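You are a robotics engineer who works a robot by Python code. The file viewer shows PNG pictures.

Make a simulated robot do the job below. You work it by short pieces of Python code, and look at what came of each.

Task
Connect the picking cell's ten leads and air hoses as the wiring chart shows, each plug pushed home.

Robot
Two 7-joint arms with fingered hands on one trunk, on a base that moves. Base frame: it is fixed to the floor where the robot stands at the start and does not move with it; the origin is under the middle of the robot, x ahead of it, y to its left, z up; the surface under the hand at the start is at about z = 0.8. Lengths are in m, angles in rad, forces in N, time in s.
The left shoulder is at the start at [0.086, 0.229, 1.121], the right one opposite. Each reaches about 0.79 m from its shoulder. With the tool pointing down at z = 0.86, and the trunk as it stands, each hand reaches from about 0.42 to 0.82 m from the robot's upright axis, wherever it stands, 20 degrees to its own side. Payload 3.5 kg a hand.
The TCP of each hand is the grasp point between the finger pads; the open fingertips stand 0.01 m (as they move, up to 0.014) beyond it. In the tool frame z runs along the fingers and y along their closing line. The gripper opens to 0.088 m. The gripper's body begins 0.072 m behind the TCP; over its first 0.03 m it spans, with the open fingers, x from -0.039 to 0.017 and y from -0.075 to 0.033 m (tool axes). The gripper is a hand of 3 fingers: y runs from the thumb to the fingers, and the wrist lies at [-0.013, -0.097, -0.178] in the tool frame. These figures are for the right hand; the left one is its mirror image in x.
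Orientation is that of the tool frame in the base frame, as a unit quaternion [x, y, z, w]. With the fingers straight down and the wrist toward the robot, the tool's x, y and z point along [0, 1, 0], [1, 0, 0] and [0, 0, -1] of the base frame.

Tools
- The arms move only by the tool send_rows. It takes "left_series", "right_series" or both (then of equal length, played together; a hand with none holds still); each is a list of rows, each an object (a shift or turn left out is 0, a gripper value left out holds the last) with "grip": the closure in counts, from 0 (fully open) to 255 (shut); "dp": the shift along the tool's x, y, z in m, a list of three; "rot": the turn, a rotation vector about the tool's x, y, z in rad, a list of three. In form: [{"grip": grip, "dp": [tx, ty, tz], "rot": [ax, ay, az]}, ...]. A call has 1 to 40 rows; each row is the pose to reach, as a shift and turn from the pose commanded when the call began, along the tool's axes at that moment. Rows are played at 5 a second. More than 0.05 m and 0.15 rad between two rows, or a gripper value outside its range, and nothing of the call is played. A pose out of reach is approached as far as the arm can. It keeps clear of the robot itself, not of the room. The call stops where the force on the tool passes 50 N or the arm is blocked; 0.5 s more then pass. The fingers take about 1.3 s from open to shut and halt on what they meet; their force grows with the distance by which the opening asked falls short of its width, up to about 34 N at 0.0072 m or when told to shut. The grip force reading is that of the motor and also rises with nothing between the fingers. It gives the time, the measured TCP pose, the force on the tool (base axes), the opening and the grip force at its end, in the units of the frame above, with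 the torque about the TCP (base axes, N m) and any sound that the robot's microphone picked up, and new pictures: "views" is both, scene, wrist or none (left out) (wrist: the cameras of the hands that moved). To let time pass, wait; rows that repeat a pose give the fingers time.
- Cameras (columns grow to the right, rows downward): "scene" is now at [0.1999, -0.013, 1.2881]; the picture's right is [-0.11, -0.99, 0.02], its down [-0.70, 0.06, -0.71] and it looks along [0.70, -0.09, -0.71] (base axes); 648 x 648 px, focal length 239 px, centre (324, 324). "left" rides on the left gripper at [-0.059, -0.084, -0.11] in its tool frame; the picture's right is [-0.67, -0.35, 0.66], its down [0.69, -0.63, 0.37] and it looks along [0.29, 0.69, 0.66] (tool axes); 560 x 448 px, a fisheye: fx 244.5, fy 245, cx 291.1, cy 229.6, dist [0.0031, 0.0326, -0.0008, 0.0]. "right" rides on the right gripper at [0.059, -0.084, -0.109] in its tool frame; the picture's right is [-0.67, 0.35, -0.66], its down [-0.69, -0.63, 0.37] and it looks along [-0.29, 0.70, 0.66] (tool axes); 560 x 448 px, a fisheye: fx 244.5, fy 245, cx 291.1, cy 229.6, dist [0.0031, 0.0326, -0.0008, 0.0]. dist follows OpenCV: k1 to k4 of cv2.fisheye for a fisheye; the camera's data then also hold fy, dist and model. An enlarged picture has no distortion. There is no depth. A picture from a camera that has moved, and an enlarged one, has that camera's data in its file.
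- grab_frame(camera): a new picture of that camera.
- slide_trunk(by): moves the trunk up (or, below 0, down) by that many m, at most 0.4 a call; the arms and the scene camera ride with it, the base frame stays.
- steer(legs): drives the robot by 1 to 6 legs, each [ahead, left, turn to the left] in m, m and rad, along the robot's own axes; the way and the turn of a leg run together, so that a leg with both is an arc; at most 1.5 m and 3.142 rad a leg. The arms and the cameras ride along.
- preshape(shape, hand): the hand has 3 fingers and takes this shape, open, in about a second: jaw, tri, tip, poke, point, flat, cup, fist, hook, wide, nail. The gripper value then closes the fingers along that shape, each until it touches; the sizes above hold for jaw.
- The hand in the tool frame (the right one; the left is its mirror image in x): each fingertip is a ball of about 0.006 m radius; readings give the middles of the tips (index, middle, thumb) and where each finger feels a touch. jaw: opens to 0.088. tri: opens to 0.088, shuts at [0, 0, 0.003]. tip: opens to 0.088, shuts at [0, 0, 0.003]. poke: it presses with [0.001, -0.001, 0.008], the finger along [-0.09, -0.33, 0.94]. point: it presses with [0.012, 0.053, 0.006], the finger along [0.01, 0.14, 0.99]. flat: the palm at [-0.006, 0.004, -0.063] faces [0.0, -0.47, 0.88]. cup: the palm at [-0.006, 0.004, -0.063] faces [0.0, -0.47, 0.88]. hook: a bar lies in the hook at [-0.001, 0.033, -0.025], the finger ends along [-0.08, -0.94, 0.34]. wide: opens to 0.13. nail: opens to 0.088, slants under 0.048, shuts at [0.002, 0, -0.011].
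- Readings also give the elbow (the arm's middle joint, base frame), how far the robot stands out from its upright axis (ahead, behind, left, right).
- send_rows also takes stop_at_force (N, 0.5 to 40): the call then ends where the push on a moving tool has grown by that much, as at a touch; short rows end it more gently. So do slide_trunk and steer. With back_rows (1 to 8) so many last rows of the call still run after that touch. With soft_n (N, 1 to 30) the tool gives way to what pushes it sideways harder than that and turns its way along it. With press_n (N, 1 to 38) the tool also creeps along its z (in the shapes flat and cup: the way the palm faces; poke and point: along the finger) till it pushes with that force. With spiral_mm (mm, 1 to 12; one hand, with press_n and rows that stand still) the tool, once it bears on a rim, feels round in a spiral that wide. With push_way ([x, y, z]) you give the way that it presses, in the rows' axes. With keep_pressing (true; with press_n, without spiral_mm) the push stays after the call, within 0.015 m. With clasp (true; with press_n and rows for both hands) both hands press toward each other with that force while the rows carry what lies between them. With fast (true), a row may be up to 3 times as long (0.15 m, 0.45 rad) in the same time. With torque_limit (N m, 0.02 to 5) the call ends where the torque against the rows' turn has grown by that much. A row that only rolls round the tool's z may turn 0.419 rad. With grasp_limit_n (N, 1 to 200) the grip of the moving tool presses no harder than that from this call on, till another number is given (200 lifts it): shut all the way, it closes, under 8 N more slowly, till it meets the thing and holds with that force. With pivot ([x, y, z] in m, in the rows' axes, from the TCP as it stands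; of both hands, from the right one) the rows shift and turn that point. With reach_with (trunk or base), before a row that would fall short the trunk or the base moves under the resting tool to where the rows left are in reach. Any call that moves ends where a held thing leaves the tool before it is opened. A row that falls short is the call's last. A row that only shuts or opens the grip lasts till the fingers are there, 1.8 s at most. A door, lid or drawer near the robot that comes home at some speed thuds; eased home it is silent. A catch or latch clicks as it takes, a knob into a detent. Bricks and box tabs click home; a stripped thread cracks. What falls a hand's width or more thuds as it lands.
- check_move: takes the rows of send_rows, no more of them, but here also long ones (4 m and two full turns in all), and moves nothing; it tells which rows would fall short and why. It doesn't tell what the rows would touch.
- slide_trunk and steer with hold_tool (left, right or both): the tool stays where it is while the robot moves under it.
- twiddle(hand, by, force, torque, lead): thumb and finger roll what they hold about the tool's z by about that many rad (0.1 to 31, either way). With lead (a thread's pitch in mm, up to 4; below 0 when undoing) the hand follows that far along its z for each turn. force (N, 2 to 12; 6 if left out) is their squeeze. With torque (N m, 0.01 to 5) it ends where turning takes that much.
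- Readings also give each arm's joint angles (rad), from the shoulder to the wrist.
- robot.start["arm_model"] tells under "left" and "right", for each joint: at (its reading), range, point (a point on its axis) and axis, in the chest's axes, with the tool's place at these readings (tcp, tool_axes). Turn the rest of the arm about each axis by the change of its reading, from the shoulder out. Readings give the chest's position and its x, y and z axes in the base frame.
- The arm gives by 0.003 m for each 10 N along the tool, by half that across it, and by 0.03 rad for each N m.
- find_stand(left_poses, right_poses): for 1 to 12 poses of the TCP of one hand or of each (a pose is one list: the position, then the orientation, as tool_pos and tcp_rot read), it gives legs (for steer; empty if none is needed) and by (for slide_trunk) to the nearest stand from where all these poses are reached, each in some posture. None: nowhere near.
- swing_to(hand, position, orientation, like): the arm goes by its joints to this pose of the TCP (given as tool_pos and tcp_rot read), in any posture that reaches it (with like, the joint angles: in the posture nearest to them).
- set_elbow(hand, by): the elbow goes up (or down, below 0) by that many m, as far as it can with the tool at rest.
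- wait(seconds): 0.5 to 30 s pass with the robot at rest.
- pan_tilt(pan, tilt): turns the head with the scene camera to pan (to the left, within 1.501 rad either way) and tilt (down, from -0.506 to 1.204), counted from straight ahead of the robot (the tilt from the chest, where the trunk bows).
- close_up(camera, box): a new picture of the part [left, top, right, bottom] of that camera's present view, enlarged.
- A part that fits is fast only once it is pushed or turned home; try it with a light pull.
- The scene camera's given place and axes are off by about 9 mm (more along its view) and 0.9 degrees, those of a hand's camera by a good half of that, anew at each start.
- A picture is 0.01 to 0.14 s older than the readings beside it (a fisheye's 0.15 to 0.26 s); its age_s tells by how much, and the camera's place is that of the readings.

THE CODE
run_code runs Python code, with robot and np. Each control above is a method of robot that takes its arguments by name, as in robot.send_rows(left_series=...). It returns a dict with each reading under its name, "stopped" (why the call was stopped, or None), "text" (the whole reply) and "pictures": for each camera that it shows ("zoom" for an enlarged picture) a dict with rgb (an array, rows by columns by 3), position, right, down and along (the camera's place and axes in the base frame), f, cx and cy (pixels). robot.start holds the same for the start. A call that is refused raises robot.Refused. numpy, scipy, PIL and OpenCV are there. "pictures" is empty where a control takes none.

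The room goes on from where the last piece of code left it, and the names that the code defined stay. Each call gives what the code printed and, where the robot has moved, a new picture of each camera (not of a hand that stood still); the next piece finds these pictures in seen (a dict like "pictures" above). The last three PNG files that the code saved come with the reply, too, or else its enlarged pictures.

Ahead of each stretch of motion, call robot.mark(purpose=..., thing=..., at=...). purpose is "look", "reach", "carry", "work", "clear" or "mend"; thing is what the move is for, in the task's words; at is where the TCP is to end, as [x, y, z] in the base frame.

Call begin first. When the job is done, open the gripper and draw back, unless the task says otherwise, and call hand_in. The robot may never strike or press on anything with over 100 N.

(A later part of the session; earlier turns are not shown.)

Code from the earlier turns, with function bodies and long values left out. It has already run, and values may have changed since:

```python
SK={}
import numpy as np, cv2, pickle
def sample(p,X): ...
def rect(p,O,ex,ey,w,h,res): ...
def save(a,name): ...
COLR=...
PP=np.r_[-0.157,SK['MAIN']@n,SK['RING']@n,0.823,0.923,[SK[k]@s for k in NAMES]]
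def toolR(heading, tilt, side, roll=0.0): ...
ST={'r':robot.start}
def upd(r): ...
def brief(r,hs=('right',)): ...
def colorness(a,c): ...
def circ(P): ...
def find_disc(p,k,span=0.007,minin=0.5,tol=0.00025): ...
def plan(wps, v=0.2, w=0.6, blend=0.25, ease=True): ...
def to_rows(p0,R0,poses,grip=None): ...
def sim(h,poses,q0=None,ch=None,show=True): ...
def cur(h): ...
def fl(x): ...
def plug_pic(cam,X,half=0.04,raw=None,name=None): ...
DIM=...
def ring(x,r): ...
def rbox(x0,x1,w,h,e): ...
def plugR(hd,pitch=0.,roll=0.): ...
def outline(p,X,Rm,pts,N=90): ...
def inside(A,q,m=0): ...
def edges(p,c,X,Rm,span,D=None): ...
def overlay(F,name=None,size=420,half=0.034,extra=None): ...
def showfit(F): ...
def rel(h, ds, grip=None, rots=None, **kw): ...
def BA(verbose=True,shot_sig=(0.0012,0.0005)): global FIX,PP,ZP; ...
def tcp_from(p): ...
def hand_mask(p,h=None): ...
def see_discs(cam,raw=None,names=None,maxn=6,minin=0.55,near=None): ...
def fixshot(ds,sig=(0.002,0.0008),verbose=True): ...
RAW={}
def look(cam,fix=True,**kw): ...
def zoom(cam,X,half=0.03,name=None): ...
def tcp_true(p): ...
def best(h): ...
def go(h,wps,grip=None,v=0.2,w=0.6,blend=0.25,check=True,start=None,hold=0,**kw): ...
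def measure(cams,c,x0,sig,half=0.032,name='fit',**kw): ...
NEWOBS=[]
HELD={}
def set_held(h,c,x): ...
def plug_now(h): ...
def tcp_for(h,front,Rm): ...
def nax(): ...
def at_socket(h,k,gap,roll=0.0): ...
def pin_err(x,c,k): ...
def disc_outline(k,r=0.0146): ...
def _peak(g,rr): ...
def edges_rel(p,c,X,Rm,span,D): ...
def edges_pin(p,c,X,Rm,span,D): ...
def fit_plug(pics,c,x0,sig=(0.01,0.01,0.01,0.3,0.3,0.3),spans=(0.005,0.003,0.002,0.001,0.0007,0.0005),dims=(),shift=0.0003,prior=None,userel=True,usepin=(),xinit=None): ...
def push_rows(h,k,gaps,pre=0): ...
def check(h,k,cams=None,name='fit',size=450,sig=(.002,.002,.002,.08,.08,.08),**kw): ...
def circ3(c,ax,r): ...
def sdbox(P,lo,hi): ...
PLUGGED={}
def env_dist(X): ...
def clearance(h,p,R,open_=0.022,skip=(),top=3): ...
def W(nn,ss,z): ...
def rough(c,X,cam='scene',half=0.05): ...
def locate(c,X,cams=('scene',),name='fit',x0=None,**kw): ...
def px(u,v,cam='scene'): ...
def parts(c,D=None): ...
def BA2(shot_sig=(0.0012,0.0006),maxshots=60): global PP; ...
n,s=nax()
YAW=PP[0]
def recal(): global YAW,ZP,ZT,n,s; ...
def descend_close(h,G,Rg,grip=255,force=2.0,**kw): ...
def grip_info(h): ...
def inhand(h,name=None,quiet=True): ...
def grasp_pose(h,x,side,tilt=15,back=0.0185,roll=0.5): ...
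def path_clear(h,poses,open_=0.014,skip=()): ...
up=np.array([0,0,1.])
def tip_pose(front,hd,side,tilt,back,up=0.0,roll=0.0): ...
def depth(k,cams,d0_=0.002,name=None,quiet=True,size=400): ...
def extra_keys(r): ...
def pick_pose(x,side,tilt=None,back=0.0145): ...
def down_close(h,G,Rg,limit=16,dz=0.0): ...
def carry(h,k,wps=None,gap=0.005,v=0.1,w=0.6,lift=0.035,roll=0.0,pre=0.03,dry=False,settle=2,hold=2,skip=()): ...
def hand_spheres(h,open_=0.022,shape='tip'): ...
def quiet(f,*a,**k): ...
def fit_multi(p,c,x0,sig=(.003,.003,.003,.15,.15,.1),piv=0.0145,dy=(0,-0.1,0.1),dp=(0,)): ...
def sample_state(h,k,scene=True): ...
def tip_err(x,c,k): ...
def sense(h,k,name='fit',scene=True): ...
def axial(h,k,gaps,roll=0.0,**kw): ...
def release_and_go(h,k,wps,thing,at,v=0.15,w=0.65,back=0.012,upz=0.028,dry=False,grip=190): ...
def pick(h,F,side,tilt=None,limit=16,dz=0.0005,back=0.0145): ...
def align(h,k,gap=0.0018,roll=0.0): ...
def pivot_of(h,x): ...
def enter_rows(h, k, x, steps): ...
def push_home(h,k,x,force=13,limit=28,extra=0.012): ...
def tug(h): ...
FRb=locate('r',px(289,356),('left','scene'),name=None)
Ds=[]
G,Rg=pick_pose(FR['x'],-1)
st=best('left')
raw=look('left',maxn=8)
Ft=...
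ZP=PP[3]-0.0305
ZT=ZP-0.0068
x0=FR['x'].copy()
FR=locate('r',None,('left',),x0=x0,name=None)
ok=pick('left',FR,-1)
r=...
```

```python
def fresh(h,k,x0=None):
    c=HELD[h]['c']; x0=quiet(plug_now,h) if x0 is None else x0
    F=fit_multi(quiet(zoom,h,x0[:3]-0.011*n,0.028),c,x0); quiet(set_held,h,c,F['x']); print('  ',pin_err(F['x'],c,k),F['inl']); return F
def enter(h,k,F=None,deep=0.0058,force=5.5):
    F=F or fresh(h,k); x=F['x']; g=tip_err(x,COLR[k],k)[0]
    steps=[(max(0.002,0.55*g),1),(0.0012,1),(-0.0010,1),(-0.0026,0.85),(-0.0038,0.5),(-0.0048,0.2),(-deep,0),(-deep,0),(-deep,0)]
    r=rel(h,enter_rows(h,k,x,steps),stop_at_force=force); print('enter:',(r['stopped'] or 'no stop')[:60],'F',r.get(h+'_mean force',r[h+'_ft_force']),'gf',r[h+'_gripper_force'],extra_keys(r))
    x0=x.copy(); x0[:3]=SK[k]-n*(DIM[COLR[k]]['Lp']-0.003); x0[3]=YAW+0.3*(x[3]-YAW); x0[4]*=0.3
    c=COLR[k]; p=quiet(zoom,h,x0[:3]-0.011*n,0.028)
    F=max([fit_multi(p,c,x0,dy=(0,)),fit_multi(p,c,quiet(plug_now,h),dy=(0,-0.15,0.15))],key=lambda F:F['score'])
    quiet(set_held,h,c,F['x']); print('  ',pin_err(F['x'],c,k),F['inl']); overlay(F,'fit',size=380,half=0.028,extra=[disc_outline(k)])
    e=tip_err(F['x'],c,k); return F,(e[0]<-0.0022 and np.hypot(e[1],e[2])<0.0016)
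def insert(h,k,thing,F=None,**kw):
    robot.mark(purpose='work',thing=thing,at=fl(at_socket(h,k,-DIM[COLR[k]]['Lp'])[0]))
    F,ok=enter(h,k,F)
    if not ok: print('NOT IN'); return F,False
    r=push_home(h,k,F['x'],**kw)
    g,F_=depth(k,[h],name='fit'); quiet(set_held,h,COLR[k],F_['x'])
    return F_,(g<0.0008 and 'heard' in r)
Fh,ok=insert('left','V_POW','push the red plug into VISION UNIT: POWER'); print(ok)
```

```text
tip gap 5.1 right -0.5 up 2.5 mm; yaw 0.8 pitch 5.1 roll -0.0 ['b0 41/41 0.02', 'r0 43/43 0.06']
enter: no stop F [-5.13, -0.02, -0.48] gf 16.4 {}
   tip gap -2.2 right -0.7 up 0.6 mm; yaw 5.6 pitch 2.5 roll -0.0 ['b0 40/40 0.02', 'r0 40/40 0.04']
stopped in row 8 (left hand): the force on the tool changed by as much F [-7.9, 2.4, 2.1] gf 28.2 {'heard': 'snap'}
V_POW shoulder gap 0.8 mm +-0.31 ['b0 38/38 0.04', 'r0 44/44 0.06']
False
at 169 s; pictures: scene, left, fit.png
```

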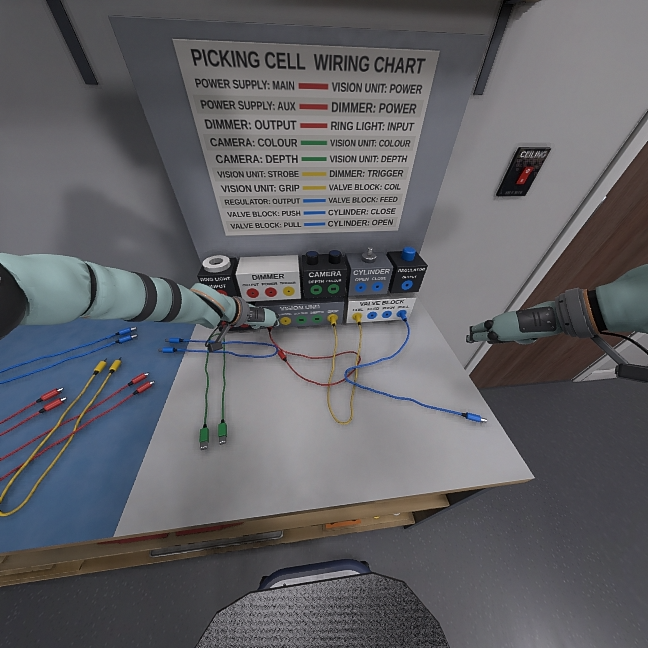

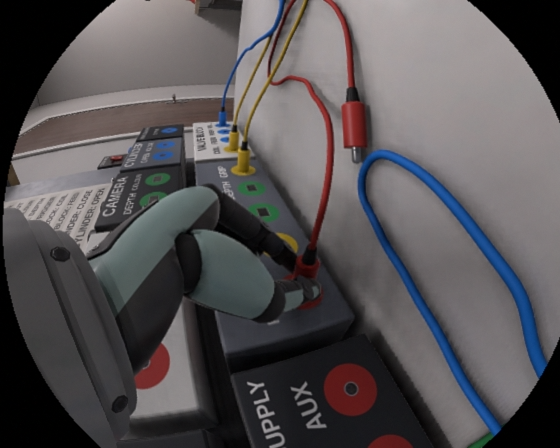

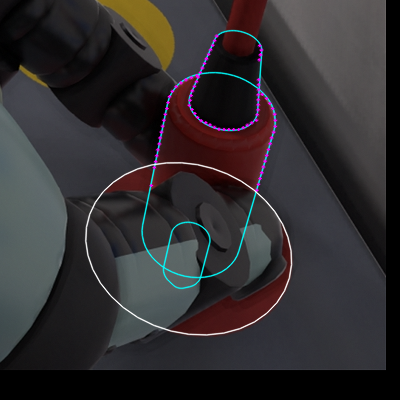

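```python
DIM['r'].update(R=0.00695,L=0.0262)
PLUGGED['V_POW']='R3a'
def tug(h):
    r=ST['r']; f=-np.array(r[h+'_ft_force'])@n; d=(f+4.0)/2000
    r=rel(h,[-d*0.6*n,-d*n,-d*n,-d*n]); print('tug %.1f N'%(np.array(r[h+'_mean force'])@n),extra_keys(r)); return r
tug('left'); g,F_=depth('V_POW',['left'])
FR=locate('r',px(283,357),('left','scene'),name=None)
def show_pick(F,side,cam='scene',name='pickview',tilt=None,back=0.0145,half=0.06,h='left',open_=0.022):
    x=F['x']; X=np.r_[x[:2],ZP]-0.013*plugR(x[3])[:,0]; p=quiet(zoom,cam,X,half*1.1); res=2*half/500
    a=rect(p,X-[0,0,0.003],s,-n,2*half,2*half,res).copy(); G,Rg=pick_pose(x,side,tilt,back)
    for y in(open_/2+0.006,-open_/2-0.006):
        c=G+Rg@[0,y,0.003]-X; cv2.circle(a,(int(250+c@s/res),int(250-c@n/res)),int(0.006/res),(0,255,255),1)
    if name: save(a,name)
    return a
show_pick(FR,-1);
```

```text
tug 1.6 N {}
V_POW shoulder gap 0.6 mm +-0.31 ['b0 38/41 0.03', 'r0 43/44 0.06']
fix s77 [ 0.   0.1  0.1 -0.   0.  -0. ] ['D_TRIG', 'C_DEP', 'D_POW', 'D_OUT', 'V_COL', 'V_STR', 'V_DEP'] rms 0.13
front [ 0.5817 -0.2449  0.8071] hd,pitch,roll [18.2 -0.5  0. ] sd [0.2  0.2  0.24] [0.2 0.2 0. ] inl ['b0 80/83 0.02', 'r0 30/30 0.02', 'b1 57/71 0.18', 'r1 42/44 0.07'] sh [[0.1, -0.2], [-0.1, -0.1]]
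  n 0.613 s 0.150 hd rel 27.3
at 170 s; pictures: scene, pickview.png
```

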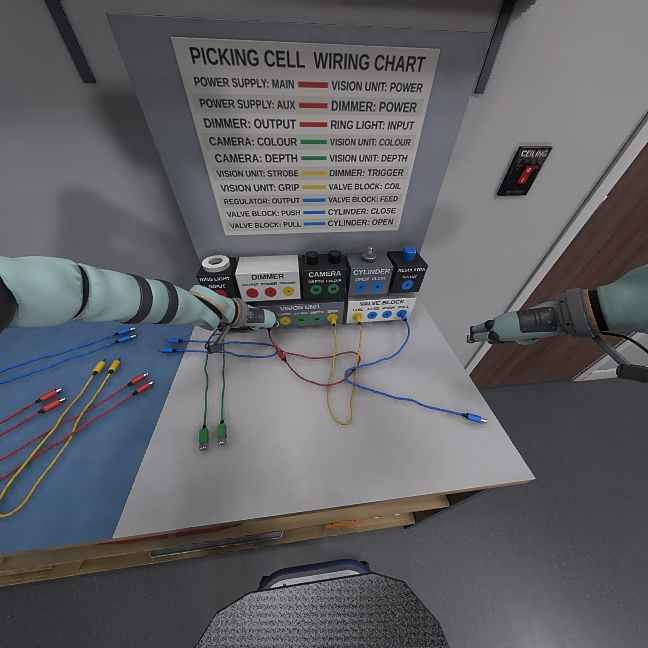

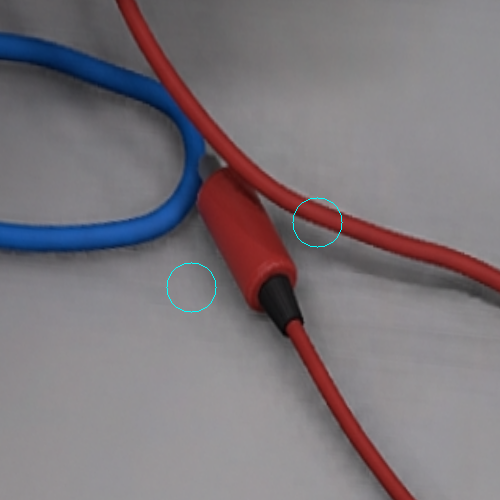

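```python
def carve(c,pics,lo,hi,res=0.0015,thr=0.45):
    g=[np.arange(a,b,res) for a,b in zip(lo,hi)]; N,S_,Z=np.meshgrid(*g,indexing='ij'); X=N[...,None]*n+S_[...,None]*s+Z[...,None]*up
    m=np.ones(N.shape,bool)
    for p in pics:
        a=sample(p,X); m&=colorness(a,c)/(a.mean(-1)+25)>thr
    return np.c_[N[m],S_[m],Z[m]]
Xc=W(0.615,0.165,0.812)
pics=[quiet(zoom,'scene',Xc,0.06),quiet(zoom,'left',Xc,0.045),quiet(zoom,'right',Xc,0.06)]
V=carve('r',pics,[0.57,0.115,0.801],[0.665,0.215,0.842])
x=FR['x']; Rm=plugR(x[3]); Lc=((V[:,:1]*n+V[:,1:2]*s+V[:,2:]*up)-x[:3])@Rm
out=Lc[(np.hypot(Lc[:,1],Lc[:,2])>0.0095)]
for xx in np.arange(-0.04,0.031,0.005):
    m=np.abs(out[:,0]-xx)<0.0025
    if m.any(): print('along %3.0f'%(xx*1000),'left',(np.percentile(out[m,1],[10,50,90])*1000).round(0),'up',(np.percentile(out[m,2],[10,50,90])*1000).round(0),m.sum())
save(np.hstack([cv2.resize(p['rgb'],(420,420)) for p in pics]),'views')
```

```text
along -40 left [-42. -36. -25.] up [-2.  6. 14.] 140
along -35 left [-37. -28. -18.] up [-0.  7. 16.] 162
along -30 left [-32. -23. -14.] up [-0.  7. 16.] 140
along -25 left [-26. -18. -12.] up [ 1.  9. 15.] 121
along -20 left [-17. -12.  -8.] up [ 6. 10. 15.] 74
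along -15 left [-14.  -9.  -6.] up [ 6. 10. 13.] 54
along -10 left [-15.  -6.  -3.] up [-3. 12. 15.] 51
along  -5 left [-8. -2. -0.] up [-5. 15. 16.] 24
along  -0 left [-2.  1.  2.] up [15. 16. 18.] 24
along   5 left [1. 2. 4.] up [16. 18. 19.] 19
along  10 left [2. 4. 5.] up [18. 19. 21.] 19
along  15 left [4. 5. 6.] up [19. 21. 22.] 22
along  20 left [5. 6. 7.] up [21. 22. 24.] 20
along  25 left [5. 6. 8.] up [22. 24. 25.] 21
along  30 left [6. 7. 8.] up [24. 25. 27.] 13
at 170 s; pictures: views.png
```

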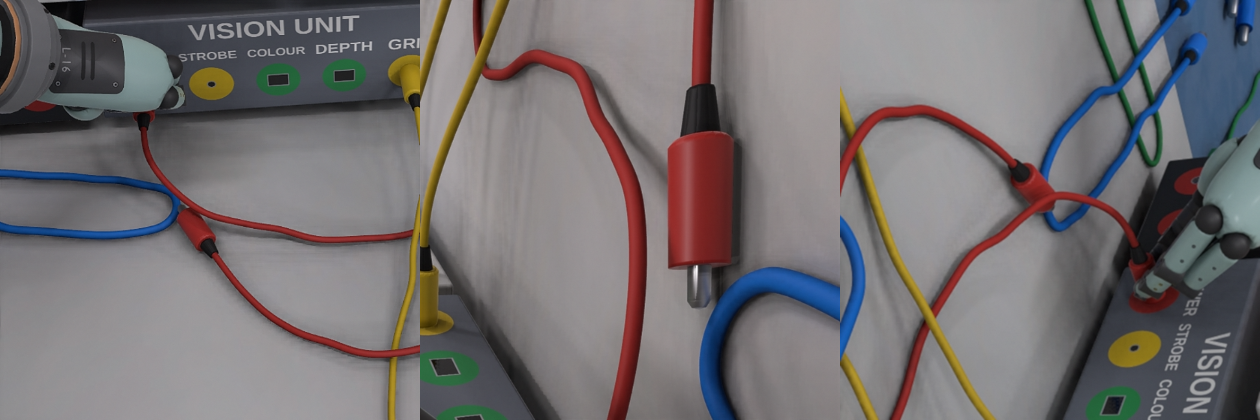

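```python
G,Rg=pick_pose(FR['x'],-1); a=plugR(FR['x'][3])[:,0]
r=release_and_go('left','V_POW',[(G-0.028*a+[0,0,0.06],Rg),(G-0.028*a+[0,0,0.016],Rg)],'second plug of the red lead (POWER SUPPLY: MAIN)',G,v=0.1,grip=194); brief(r,('left',))
FR=locate('r',None,('left',),x0=FR['x'],name='fit'); g,F_=depth('V_POW',['scene','right'])
```

```text
rows 12 clear [(34, 'pip', 'table'), (39, 'idx', 'units'), (42, 'th', 'units'), (43, 'th3', 'table')]
t 174.4 stopped: None 
left [0.5378, -0.2561, 0.8248] F [0.3, 0.4, 0.2] T [0.0, 0.0, -0.02] w 0.021 gf 0.1 q [1.655, 0.768, -1.663, 1.871, 0.745, -1.1, 0.983] elb [0.3965, 0.068, 1.0916]
fix l79 [ 0.9 -0.7 -0.1 -0.3 -0.3  0.1] ['V_POW', 'D_POW', 'D_OUT', 'AUX', 'MAIN', 'COIL', 'FEED'] rms 0.26
front [ 0.5804 -0.2441  0.8078] hd,pitch,roll [19.5  0.5  0. ] sd [0.67 0.29 0.37] [0.4 0.5 0. ] inl ['b0 24/29 0.09', 'r0 26/32 0.08'] sh [[-0.1, 0.0]]
  n 0.612 s 0.149 hd rel 28.6
V_POW shoulder gap 0.0 mm +-0.26 ['b0 44/51 0.10', 'r0 38/42 0.13', 'b1 42/51 0.06', 'r1 21/25 0.13']
at 174 s; pictures: scene, left, fit.png
```

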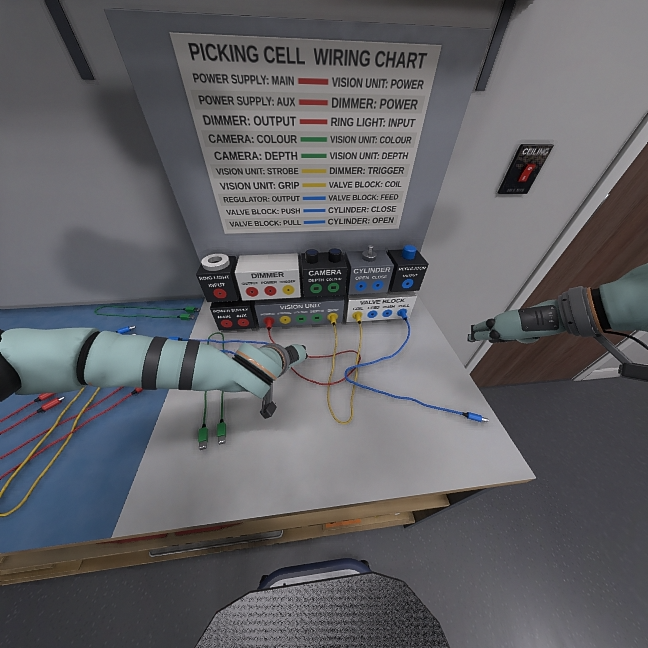

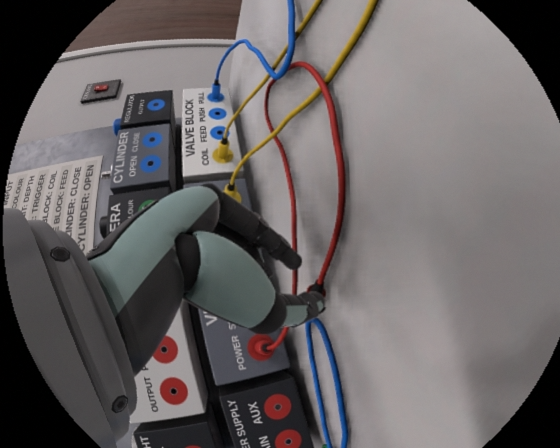

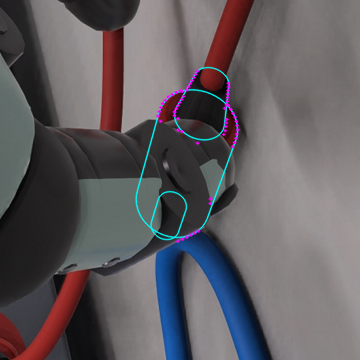

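```python
def down_close(h,G,Rg,limit=16,dz=0.0,via=None):
    p0,R0=best(h); via=via or [(G+[0,0,min(0.012,0.7*(p0[2]-G[2]))],Rg)]
    poses=plan([(p0,R0)]+via+[(G+[0,0,dz],Rg)],v=0.04,blend=0.1)
    rows=to_rows(p0,R0,poses); rows+=[dict(rows[-1]),dict(rows[-1],grip=255),dict(rows[-1],grip=255)]
    return upd(robot.send_rows(**{h+'_series':rows},grasp_limit_n=limit))
def pick(h,F,side,tilt=None,limit=16,dz=-0.0002,back=0.0145,behind=0.0):
    G,Rg=pick_pose(F['x'],side,tilt,back); a=plugR(F['x'][3])[:,0]
    via=[(G-behind*a+[0,0,0.002],Rg),(G-0.003*a+[0,0,0.0012],Rg)] if behind else None
    r=down_close(h,G,Rg,limit,dz,via)
    quiet(set_held,h,F['c'],F['x']); Fh=inhand(h,'fit'); d=Fh['x']-F['x']; d[3]=(d[3]+np.pi)%(2*np.pi)-np.pi
    print('moved',(d[:3]*1000).round(1),np.degrees(d[3:]).round(1),Fh['inl'],'tcp err',((best(h)[0]-G)*1000).round(1)); grip_info(h)
    return r[h+'_gripper_force']>4 and r[h+'_width']>0.004
FR['x'][:2]=[0.5813,-0.2446]; FR['x'][3]=np.radians(18.7)
ok=pick('left',FR,-1,behind=0.027,back=0.0155); print(ok)
```

```text
moved [ 1.2  0.5 -0.6] [ 0.1 -0.3 -0. ] ['b0 37/37 0.03', 'r0 37/38 0.07'] tcp err [ 0.  -1.1  1.1]
gf 16.0 w 0.0047 F [2.0, -0.7, 7.0]
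   idx tip [-17.3 -11.4   1.4] touch [-15.9  -9.7  -1.8]
   mid tip [-38.6   1.2  40.5] touch None
   th tip [-17.4  10.6   1.4] touch [-17.2   5.8   1.7]
True
at 177 s; pictures: scene, left, fit.png
```

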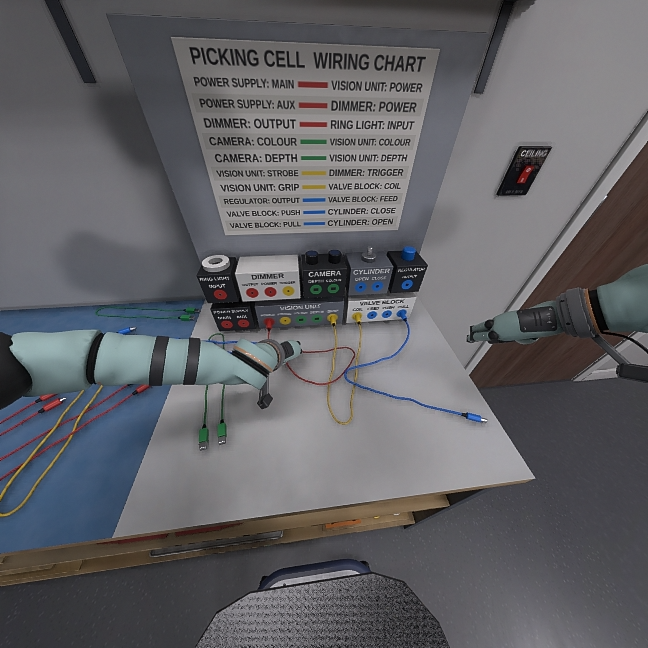

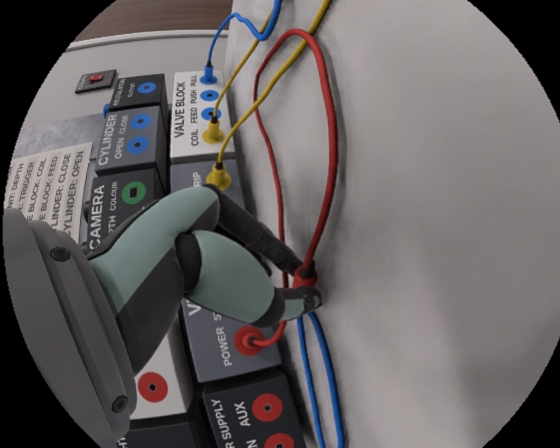

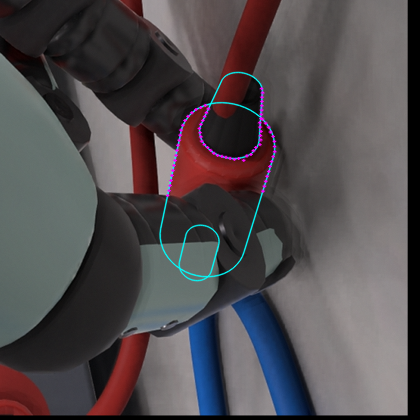

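```python
def carry(h,k,wps=None,gap=0.004,v=0.1,w=0.6,lift=0.035,roll=0.0,pre=0.025,dry=False,settle=2,hold=2,skip=(),first=None,up0=0.002):
    p0,R0=best(h); pe,Re=at_socket(h,k,gap,roll)
    wp=[(p0+[0,0,up0],R0)]+(first or [(p0+[0,0,lift],R0)])+list(wps or [])+[(pe-pre*n+[0,0,0.003],Re),(pe,Re)]
    poses=[wp[0]]*settle+plan(wp,v,w); print('rows',len(poses),'clear',path_clear(h,poses[6:],skip=skip),'home',clearance(h,*at_socket(h,k,-DIM[COLR[k]]['Lp'],roll),0.014,skip=skip,top=4))
    rows=to_rows(p0,R0,poses+[poses[-1]]*hold)
    assert len(rows)<=40,len(rows)
    c=robot.check_move(**{h+'_series':rows})
    if dry or 'every row is in reach' not in c['text']:
        print(c['text']); sim(h,poses); return None
    return upd(robot.send_rows(**{h+'_series':rows}))
p0,R0=best('left'); a=plugR(FR['x'][3])[:,0]; l=np.cross(up,a)
robot.mark(purpose='carry',thing='red plug to POWER SUPPLY: MAIN',at=fl(at_socket('left','MAIN',0.004)[0]))
r=carry('left','MAIN',first=[(p0-0.022*a+0.008*l+[0,0,0.008],R0),(p0-0.022*a+0.04*l+[0,0,0.035],R0)],pre=0.035)
if r: brief(r,('left',)); Fh=sense('left','MAIN',scene=False); grip_info('left')
```

```text
rows 17 clear [(25, 'idx', 'units'), (25, 'th', 'units'), (31, 'th2', 'units'), (32, 'dip', 'units')] home [('th', 'units', 11), ('idx', 'units', 12), ('th2', 'units', 18), ('dip', 'units', 19)]
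t 181.2 stopped: None 
left [0.6546, -0.1161, 0.84] F [0.7, -1.1, 0.0] T [0.0, 0.0, 0.02] w 0.0044 gf 7.3 q [1.944, 0.974, -2.293, 1.421, 0.567, 0.346, 0.232] elb [0.3788, 0.113, 1.1736]
W tip gap 5.4 right -2.4 up 1.1 mm; yaw 1.7 pitch 2.4 roll 0.1 ['b0 36/39 0.02', 'r0 40/42 0.08']
F [0.49, -0.35, 0.19] gf 7.3 tips [[-0.4, 9.7, 3.3], [0.7, -12.1, 3.2]] {}
gf 7.3 w 0.0044 F [0.7, -1.1, 0.0]
   idx tip [-17.  -11.1   1.2] touch [-15.9  -5.6   0.7]
   mid tip [-41.5   1.8  48.3] touch None
   th tip [-15.6  10.7   1.8] touch [-16.    6.4   1. ]
at 183 s; pictures: scene, left, fit.png
```

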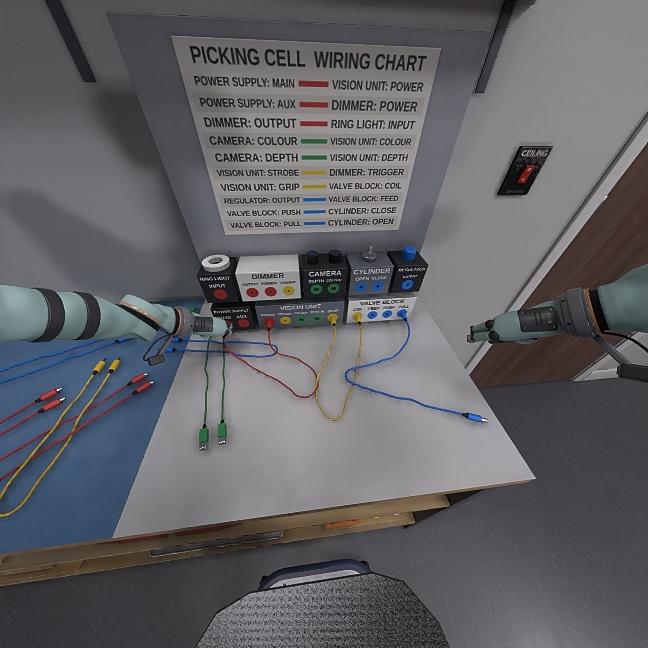

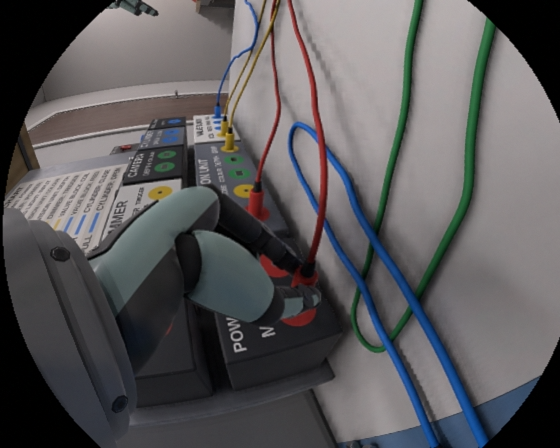

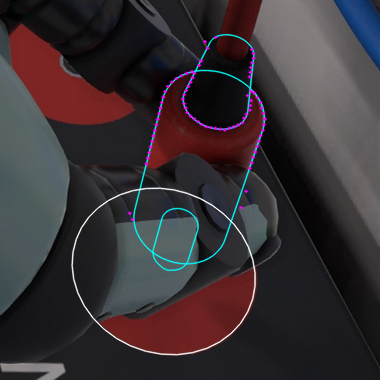

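```python
sh=RAW['left']['shot']; print(FIX[sh]*1000,[o[1] for o in NEWOBS if o[0]['shot']==sh])
def arcs(h,ks,minin=0.2):
    for k in ks:
        p=quiet(zoom,h,SK[k],0.02); d=find_disc(p,k,span=0.003,minin=minin)
        if d is None: print(k,None); continue
        print(k,'offset right/up',(d['c']*1000).round(2),'r',round(d['r']*1000,2),d['n'])
arcs('left',['MAIN','AUX'])
Fh=sense('left','MAIN')
```

```text
[ 0.1284 -0.7098 -0.18   -1.2882  0.6219  1.065 ] ['V_STR', 'D_TRIG', 'C_DEP', 'C_COL', 'V_COL', 'V_DEP', 'V_GRIP']
MAIN offset right/up [-0.19 -0.28] r 14.61 35
AUX offset right/up [-0.14 -0.27] r 14.58 23
W tip gap 5.4 right -2.6 up 1.5 mm; yaw 2.2 pitch 3.5 roll 0.1 ['b0 36/39 0.02', 'r0 38/39 0.08']
S tip gap 6.0 right -1.8 up 0.7 mm; yaw 0.8 pitch 3.4 roll 0.1 ['b0 17/62 0.89', 'r0 16/40 0.70']
F [0.49, -0.35, 0.19] gf 7.3 tips [[-0.4, 9.7, 3.3], [0.7, -12.1, 3.2]] {}
at 186 s; pictures: fit.png
```

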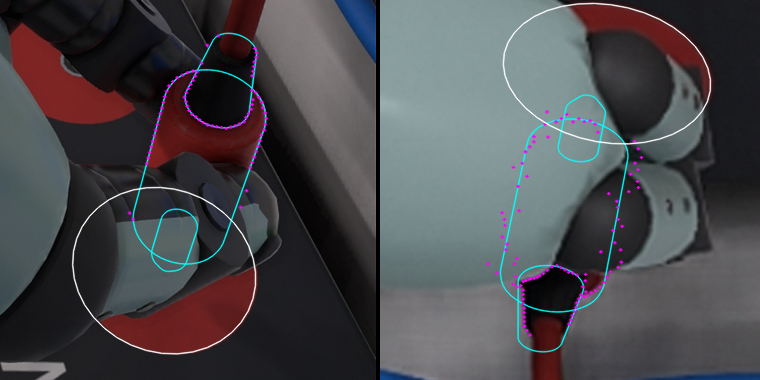

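```python
Fh,ok=insert('left','MAIN','push the red plug into POWER SUPPLY: MAIN'); print(ok)
```

```text
tip gap 5.4 right -2.6 up 1.5 mm; yaw 2.2 pitch 3.5 roll 0.1 ['b0 36/39 0.03', 'r0 38/39 0.08']
enter: no stop F [-4.76, 0.98, -0.15] gf 16.1 {}
   tip gap -3.3 right -0.5 up 0.3 mm; yaw -0.6 pitch 3.3 roll 0.1 ['b0 35/37 0.03', 'r0 39/44 0.09']
stopped in row 8 (left hand): the force on the tool changed by as much F [-8.4, 1.7, -0.5] gf 28.2 {'heard': 'snap'}
MAIN shoulder gap 0.1 mm +-0.32 ['b0 34/40 0.05', 'r0 39/42 0.07']
True
at 190 s; pictures: scene, left, fit.png
```

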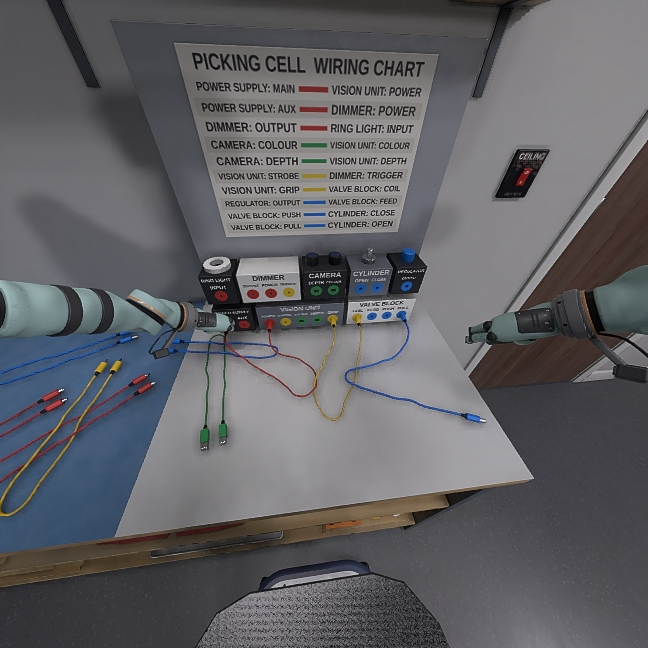

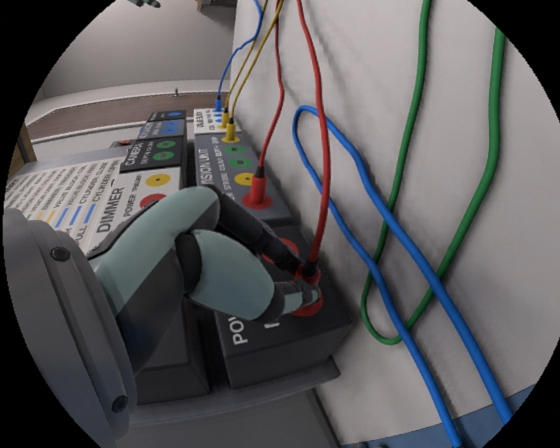

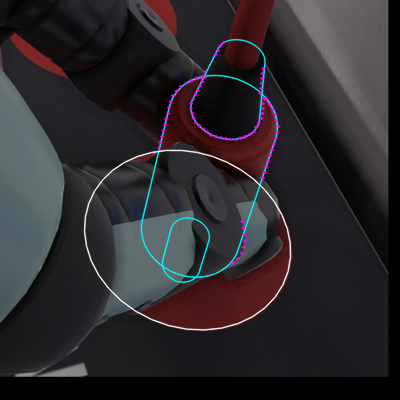

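```python
PLUGGED['MAIN']='R3b'
tug('left')
DIM['g'].update(R=0.007,H=0.006,e=0.0012)
FG=[]
for u,v in((222,433),(203,438)):
    x0=rough('g',px(u,v)); pics=[quiet(zoom,c,x0[:3]-0.011*plugR(x0[3])[:,0],0.034) for c in('right','scene')]
    F_=fit_plug(pics,'g',x0,sig=(.004,.004,.002,.2,.01,.01),dims=('R','H','L','e'),spans=(0.004,0.003,0.002,0.002,0.001,0.0007,0.0005)); showfit(F_); print({k:round(float(v),5) for k,v in F_['D'].items()}); FG.append(F_)
    print('n,s',F_['x'][:3]@n,F_['x'][:3]@s,np.degrees(F_['x'][3]-YAW))
save(np.vstack([overlay(F_,size=400) for F_ in FG]),'fit')
```

```text
tug 3.3 N {}
fix s84 [ 0.   0.1  0.  -0.1  0.  -0. ] ['D_TRIG', 'C_DEP', 'D_POW', 'D_OUT', 'V_COL', 'V_STR', 'V_DEP', 'V_POW', 'V_GRIP'] rms 0.14
front [ 0.3968 -0.1068  0.8072] hd,pitch,roll [181.6   0.3   0.6] sd [0.28 0.33 0.38] [0.1 0.2 0.4] inl ['b0 55/55 0.05', 'r0 22/22 0.13', 'b1 72/72 0.02', 'r1 20/20 0.05'] sh [[-0.1, -0.1], [-0.0, -0.1]]
{'R': 0.00695, 'H': 0.00685, 'L': 0.02612, 'rp': 0.00585, 'hp': 0.004, 'Lp': 0.014, 'e': 0.00167, 'r1': 0.00437, 'r2': 0.00292, 'Lr': 0.0099, 'ef': 0.0003, 'tp': 0.002}
n,s 0.4087162503587855 0.04269751835308828 190.71493862580937
front [ 0.3961 -0.0728  0.8071] hd,pitch,roll [181.5   0.2   0.6] sd [0.28 0.35 0.38] [0.1 0.2 0.4] inl ['b0 46/58 0.04', 'r0 21/21 0.13', 'b1 72/72 0.02', 'r1 20/20 0.05'] sh [[-0.1, -0.1], [0.0, -0.1]]
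{'R': 0.00694, 'H': 0.00684, 'L': 0.02583, 'rp': 0.00585, 'hp': 0.004, 'Lp': 0.014, 'e': 0.00155, 'r1': 0.00437, 'r2': 0.00292, 'Lr': 0.0099, 'ef': 0.0003, 'tp': 0.002}
n,s 0.4026581730873796 0.009185311100169541 190.59653416196144
at 191 s; pictures: scene, fit.png
```

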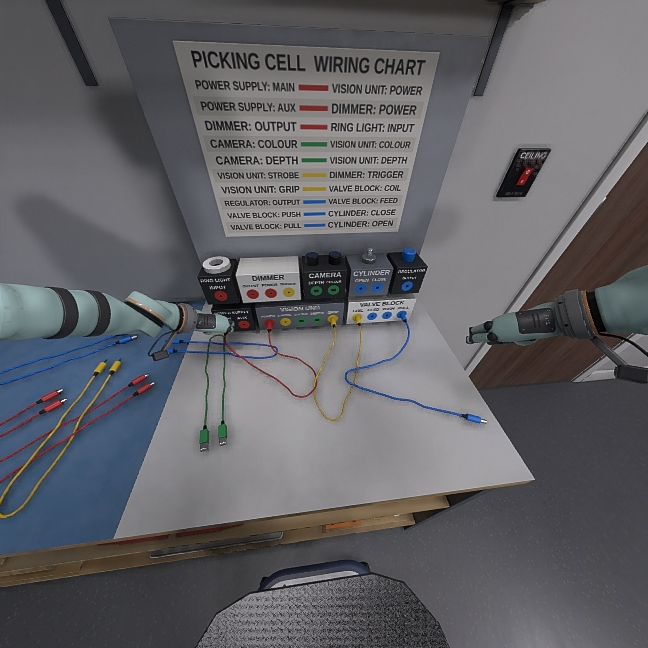

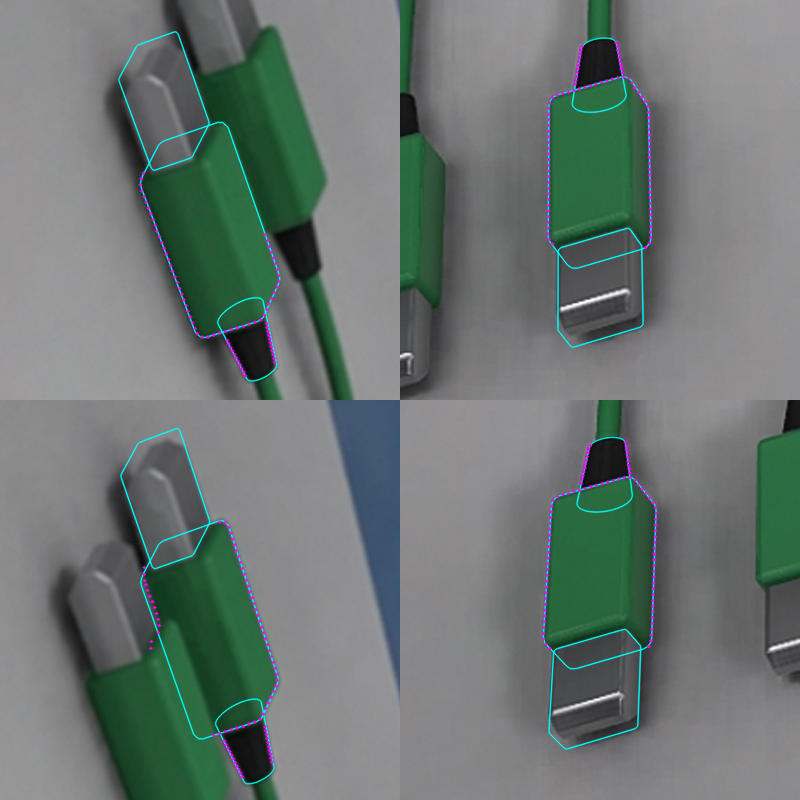

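```python
DIM['g'].update(R=0.007,H=0.007,L=0.0261,e=0.0016)
def turn_wps(pa,ha,pb,hb,side,ta=35,tb=35,N=None):
    N=N or max(1,int(np.ceil(abs(hb-ha)/np.radians(45))))
    return [(pa+(pb-pa)*u,toolR(ha+(hb-ha)*u,np.radians(ta+(tb-ta)*u),side)) for u in np.arange(1,N+1)/N]
def dry(h,wps,show=True):
    p0,R0=quiet(best,h); rows=to_rows(p0,R0,wps); c=robot.check_move(**{h+'_series':rows})
    t=c['text'].split('\n')[0]
    if show: print(t[:420])
    return 'every row is in reach' in t
x=FG[0]['x']; hg=x[3]%(2*np.pi)
p0,R0=best('left'); h0=YAW
for sgn in(-1,1):
  for tilt in(35,25):
    G,Rg=pick_pose(x,-1,tilt); hh=hg-2*np.pi if sgn<0 else hg
    A=p0-0.03*n+[0,0,0.05]; B=G+[0,0,0.06]
    w1=[(A,R0)]+turn_wps(A,h0,B,hh,-1,38,tilt)+[(G,Rg)]
    pe=tip_pose(SK['V_DEP'],YAW,-1,tilt,0.0145)[0]; M=W(0.5,0.2,0.86)
    w2=turn_wps(G+[0,0,0.05],hh,M,YAW,-1,tilt,tilt)+[(pe,toolR(YAW,np.radians(tilt),-1))]
    print('turn',sgn,'tilt',tilt,'rows to pick',len(w1),'total',len(w1+w2)); dry('left',w1+w2)
```

```text
fix l84 [-0.4 -2.  -1.  -2.3  0.1  0.5] ['V_POW', 'V_STR', 'D_TRIG', 'C_DEP', 'V_COL', 'V_DEP', 'V_GRIP'] rms 0.21
turn -1 tilt 35 rows to pick 6 total 11
every row is in reach
turn -1 tilt 25 rows to pick 6 total 11
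every row is in reach
turn 1 tilt 35 rows to pick 7 total 13
every row is in reach
turn 1 tilt 25 rows to pick 7 total 13
every row is in reach
at 191 s; pictures: scene, 904_zoom.png, 905_zoom.png, 906_zoom.png
```

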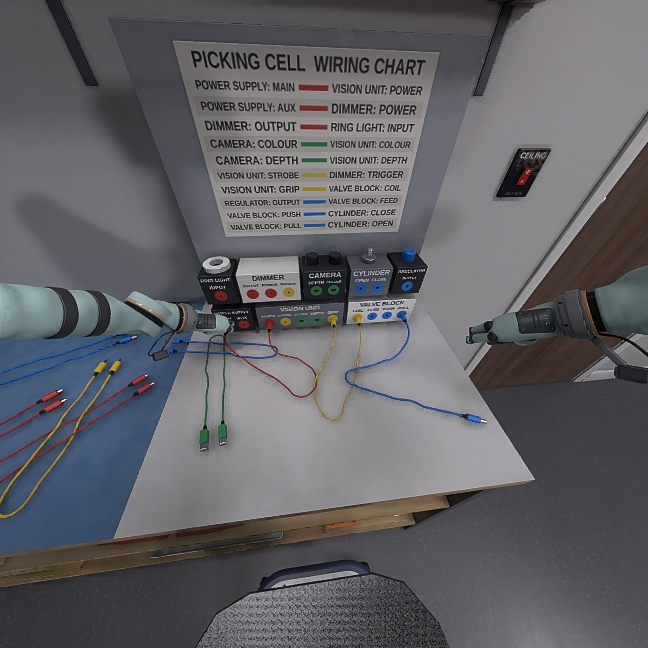

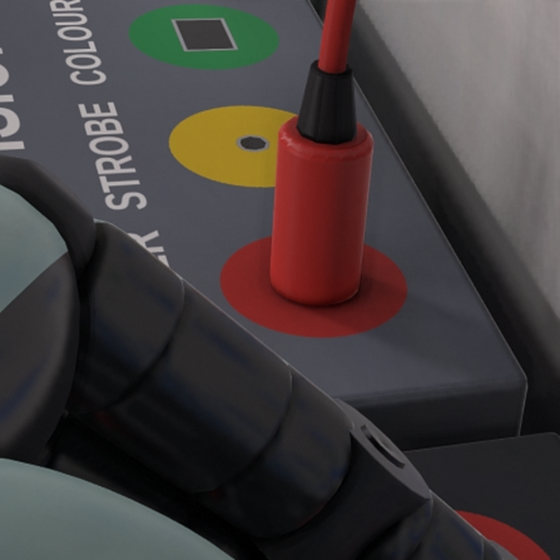

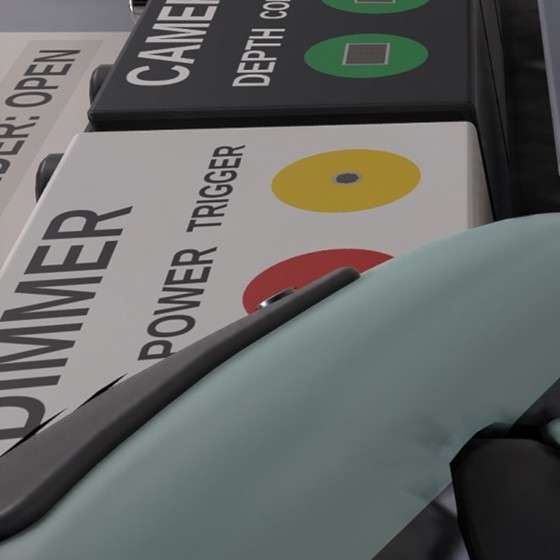

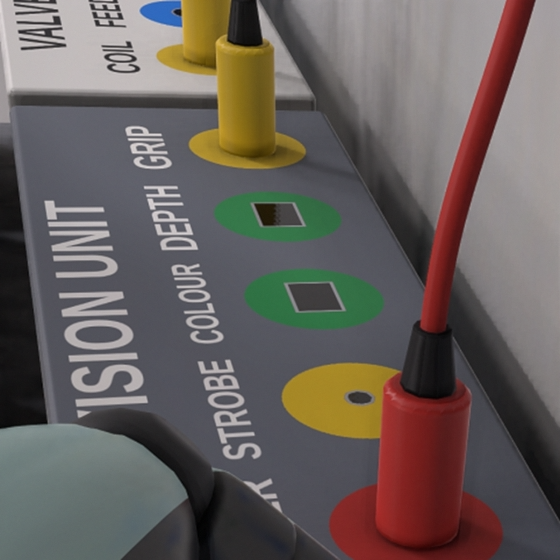

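```python
TILT=35
x=FG[0]['x']; hh=(x[3]%(2*np.pi))-2*np.pi; G,Rg=pick_pose(x,-1)
A=W(0.56,0.015,0.885); B=W(0.46,0.03,0.885)
wps=[(A,toolR(YAW-np.radians(8),np.radians(37),-1))]+turn_wps(A,YAW-np.radians(8),B,YAW-np.radians(50),-1)+turn_wps(B,YAW-np.radians(50),G+[0,0,0.05],hh,-1)+[(G+[0,0,0.018],Rg)]
r=release_and_go('left','MAIN',wps,'first plug of the green lead (VISION UNIT: DEPTH)',G,w=0.68)
if r:
    brief(r,('left',)); FGa=locate('g',None,('left',),x0=x,name='fit')
```

```text
rows 29 clear [(37, 'pip', 'table'), (46, 'th3', 'table'), (58, 'mcp', 'table'), (65, 'cam', 'table')]
t 198.6 stopped: None 
left [0.4102, -0.1055, 0.8285] F [0.3, 0.8, -0.7] T [0.01, 0.03, 0.01] w 0.0229 gf 0.1 q [2.026, 0.555, -2.225, 1.471, -1.494, 1.983, -1.332] elb [0.391, -0.017, 1.175]
front [ 0.3986 -0.1055  0.8062] hd,pitch,roll [181.7   0.1   0.3] sd [0.3  0.24 0.28] [0.2 0.2 0.4] inl ['b0 72/74 0.02', 'r0 36/37 0.05'] sh [[0.2, -0.0]]
  n 0.410 s 0.041 hd rel -169.2
at 199 s; pictures: scene, left, fit.png
```

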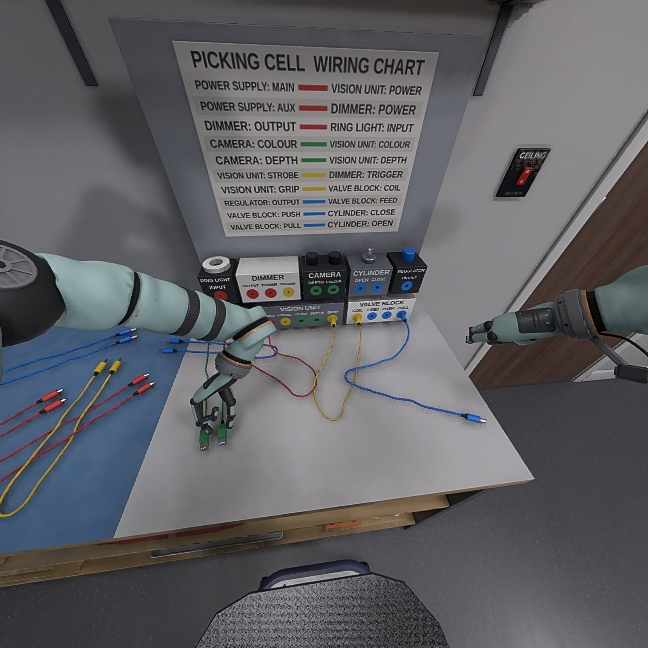

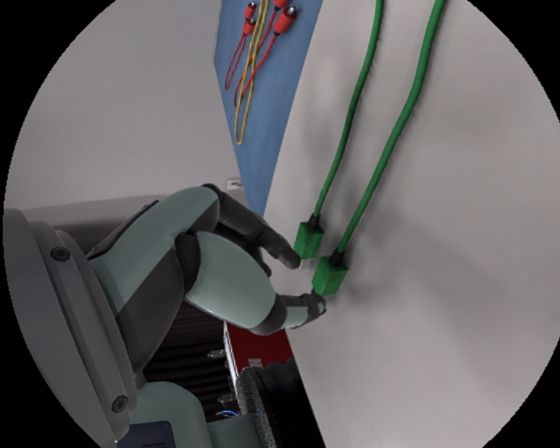

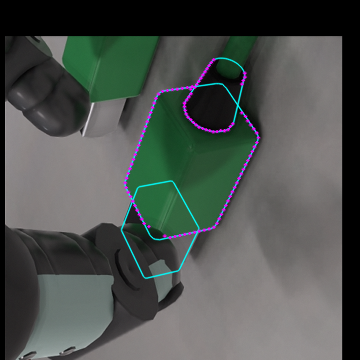

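```python
def pick_pose(x,side,tilt=None,back=0.0145):
    tilt=TILT if tilt is None else tilt
    return tip_pose(np.r_[x[:2],x[2]+0.0012],x[3],side,tilt,back)
ok=pick('left',FGa,-1,dz=0.001)
if ok:
    p0,R0=best('left'); hh=(FGa['x'][3]%(2*np.pi))-2*np.pi
    T=lambda d:toolR(YAW+np.radians(d),np.radians(35),-1)
    wps=[(W(0.415,0.085,0.85),T(-125)),(W(0.44,0.15,0.855),T(-85)),(W(0.49,0.205,0.86),T(-50)),(W(0.57,0.245,0.86),T(-15))]
    robot.mark(purpose='carry',thing='green plug to VISION UNIT: DEPTH',at=fl(at_socket('left','V_DEP',0.004)[0]))
    r=carry('left','V_DEP',wps,lift=0.025,v=0.12,w=0.66)
    if r: brief(r,('left',)); Fh=sense('left','V_DEP'); grip_info('left')
```

```text
moved [-1.2  3.  -0.9] [-1.9 -0.7  0.5] ['b0 44/45 0.03', 'r0 38/41 0.08'] tcp err [-1.   1.   0.3]
gf 15.8 w 0.0109 F [-0.1, -0.1, 0.3]
   idx tip [-15.4  -8.7   1.7] touch [-14.3  -6.7   2.9]
   mid tip [-35.5   4.2  42.9] touch None
   th tip [-16.   12.1   2.9] touch [-16.1   7.9   2.7]
rows 30 clear [(13, 'dip', 'plug_V_GRIP'), (14, 'pip', 'plug_V_GRIP'), (19, 'idx', 'plug_V_GRIP'), (27, 'idx', 'units')] home [('pip', 'plug_V_GRIP', 9), ('idx', 'units', 9), ('th', 'units', 9), ('dip', 'plug_V_GRIP', 13)]
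t 207.5 stopped: None 
left [0.6152, -0.3576, 0.8434] F [0.3, 0.3, 0.0] T [0.01, 0.01, -0.02] w 0.0091 gf 16.0 q [1.998, 0.408, -2.189, 1.182, 0.003, 0.051, 1.347] elb [0.385, -0.0562, 1.1593]
W tip gap 5.0 right 1.6 up 5.4 mm; yaw -0.7 pitch 4.9 roll 2.1 ['b0 43/43 0.02', 'r0 40/45 0.06']
S tip gap 5.0 right 1.5 up 6.0 mm; yaw -0.3 pitch 6.2 roll 1.0 ['b0 16/29 0.11', 'r0 45/45 0.06']
F [-0.32, -0.21, -0.48] gf 16.0 tips [[-1.2, 9.6, 3.0], [-0.7, -9.8, 2.2]] {}
gf 16.0 w 0.0091 F [0.3, 0.3, 0.0]
   idx tip [-13.6  -9.5   1.5] touch [-13.7  -7.4   0.9]
   mid tip [-33.2   3.5  49.7] touch None
   th tip [-14.4   9.9   1.4] touch [-14.1   7.    1.4]
at 212 s; pictures: scene, left, fit.png
```

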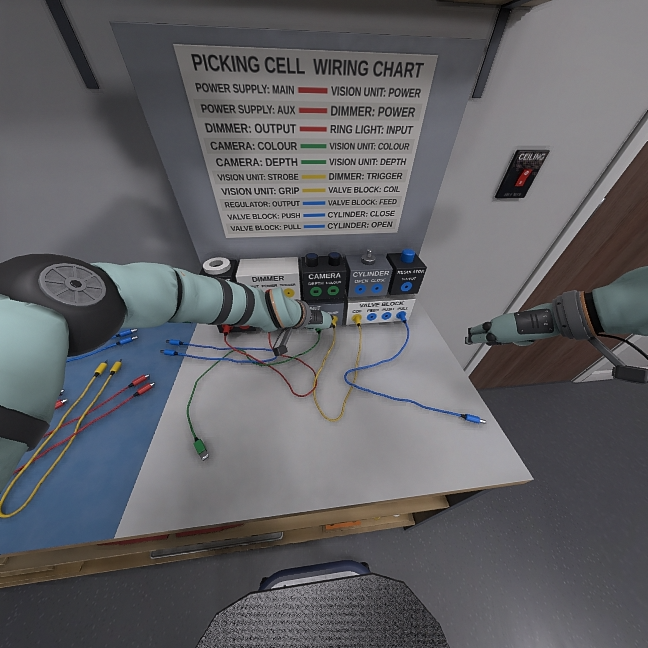

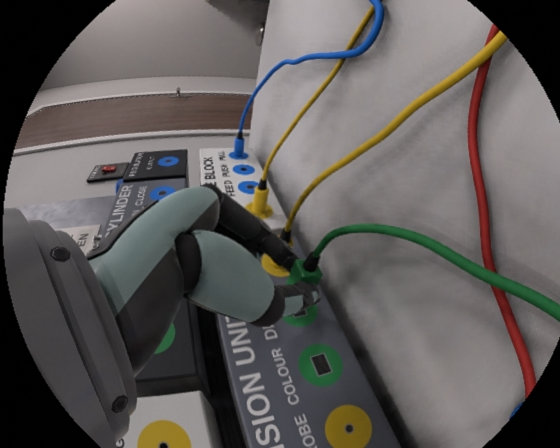

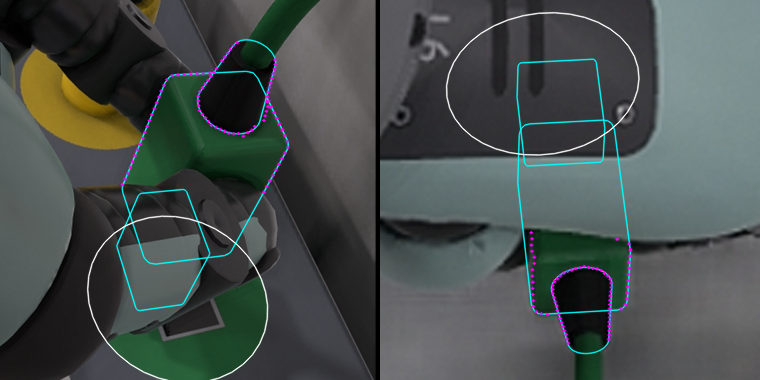

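```python
F_=fresh('left','V_DEP')
robot.mark(purpose='work',thing='push the green plug into VISION UNIT: DEPTH',at=fl(at_socket('left','V_DEP',-0.014)[0]))
r=align('left','V_DEP',0.0025); brief(r,('left',))
Fh,ok=insert('left','V_DEP','push the green plug into VISION UNIT: DEPTH'); print(ok)
```

```text
tip gap 5.1 right 1.0 up 5.7 mm; yaw 0.4 pitch 5.4 roll 1.7 ['b0 42/42 0.02', 'r0 43/47 0.06']
home clear [('idx', 'units', 7), ('th', 'units', 7), ('pip', 'plug_V_GRIP', 11)]
t 212.7 stopped: None 
left [0.6177, -0.3557, 0.8406] F [0.9, -0.6, 0.0] T [0.02, 0.02, -0.01] w 0.0091 gf 15.8 q [1.97, 0.398, -2.18, 1.086, -0.012, 0.218, 1.326] elb [0.3912, -0.0573, 1.1492]
   tip gap 3.2 right -1.0 up -0.3 mm; yaw 0.5 pitch 0.9 roll -0.0 ['b0 41/41 0.02', 'r0 43/47 0.05']
enter: no stop F [-2.79, 0.36, -0.41] gf 16.2 {}
   tip gap -4.3 right -0.4 up 0.2 mm; yaw 1.7 pitch 0.1 roll -1.0 ['b0 41/41 0.02', 'r0 41/45 0.05']
stopped in row 8 (left hand): the force on the tool changed by as much F [-6.1, -0.3, -0.1] gf 27.6 {}
V_DEP shoulder gap 4.3 mm +-0.29 ['b0 41/41 0.04', 'r0 42/46 0.07']
False
at 221 s; pictures: scene, left, fit.png
```

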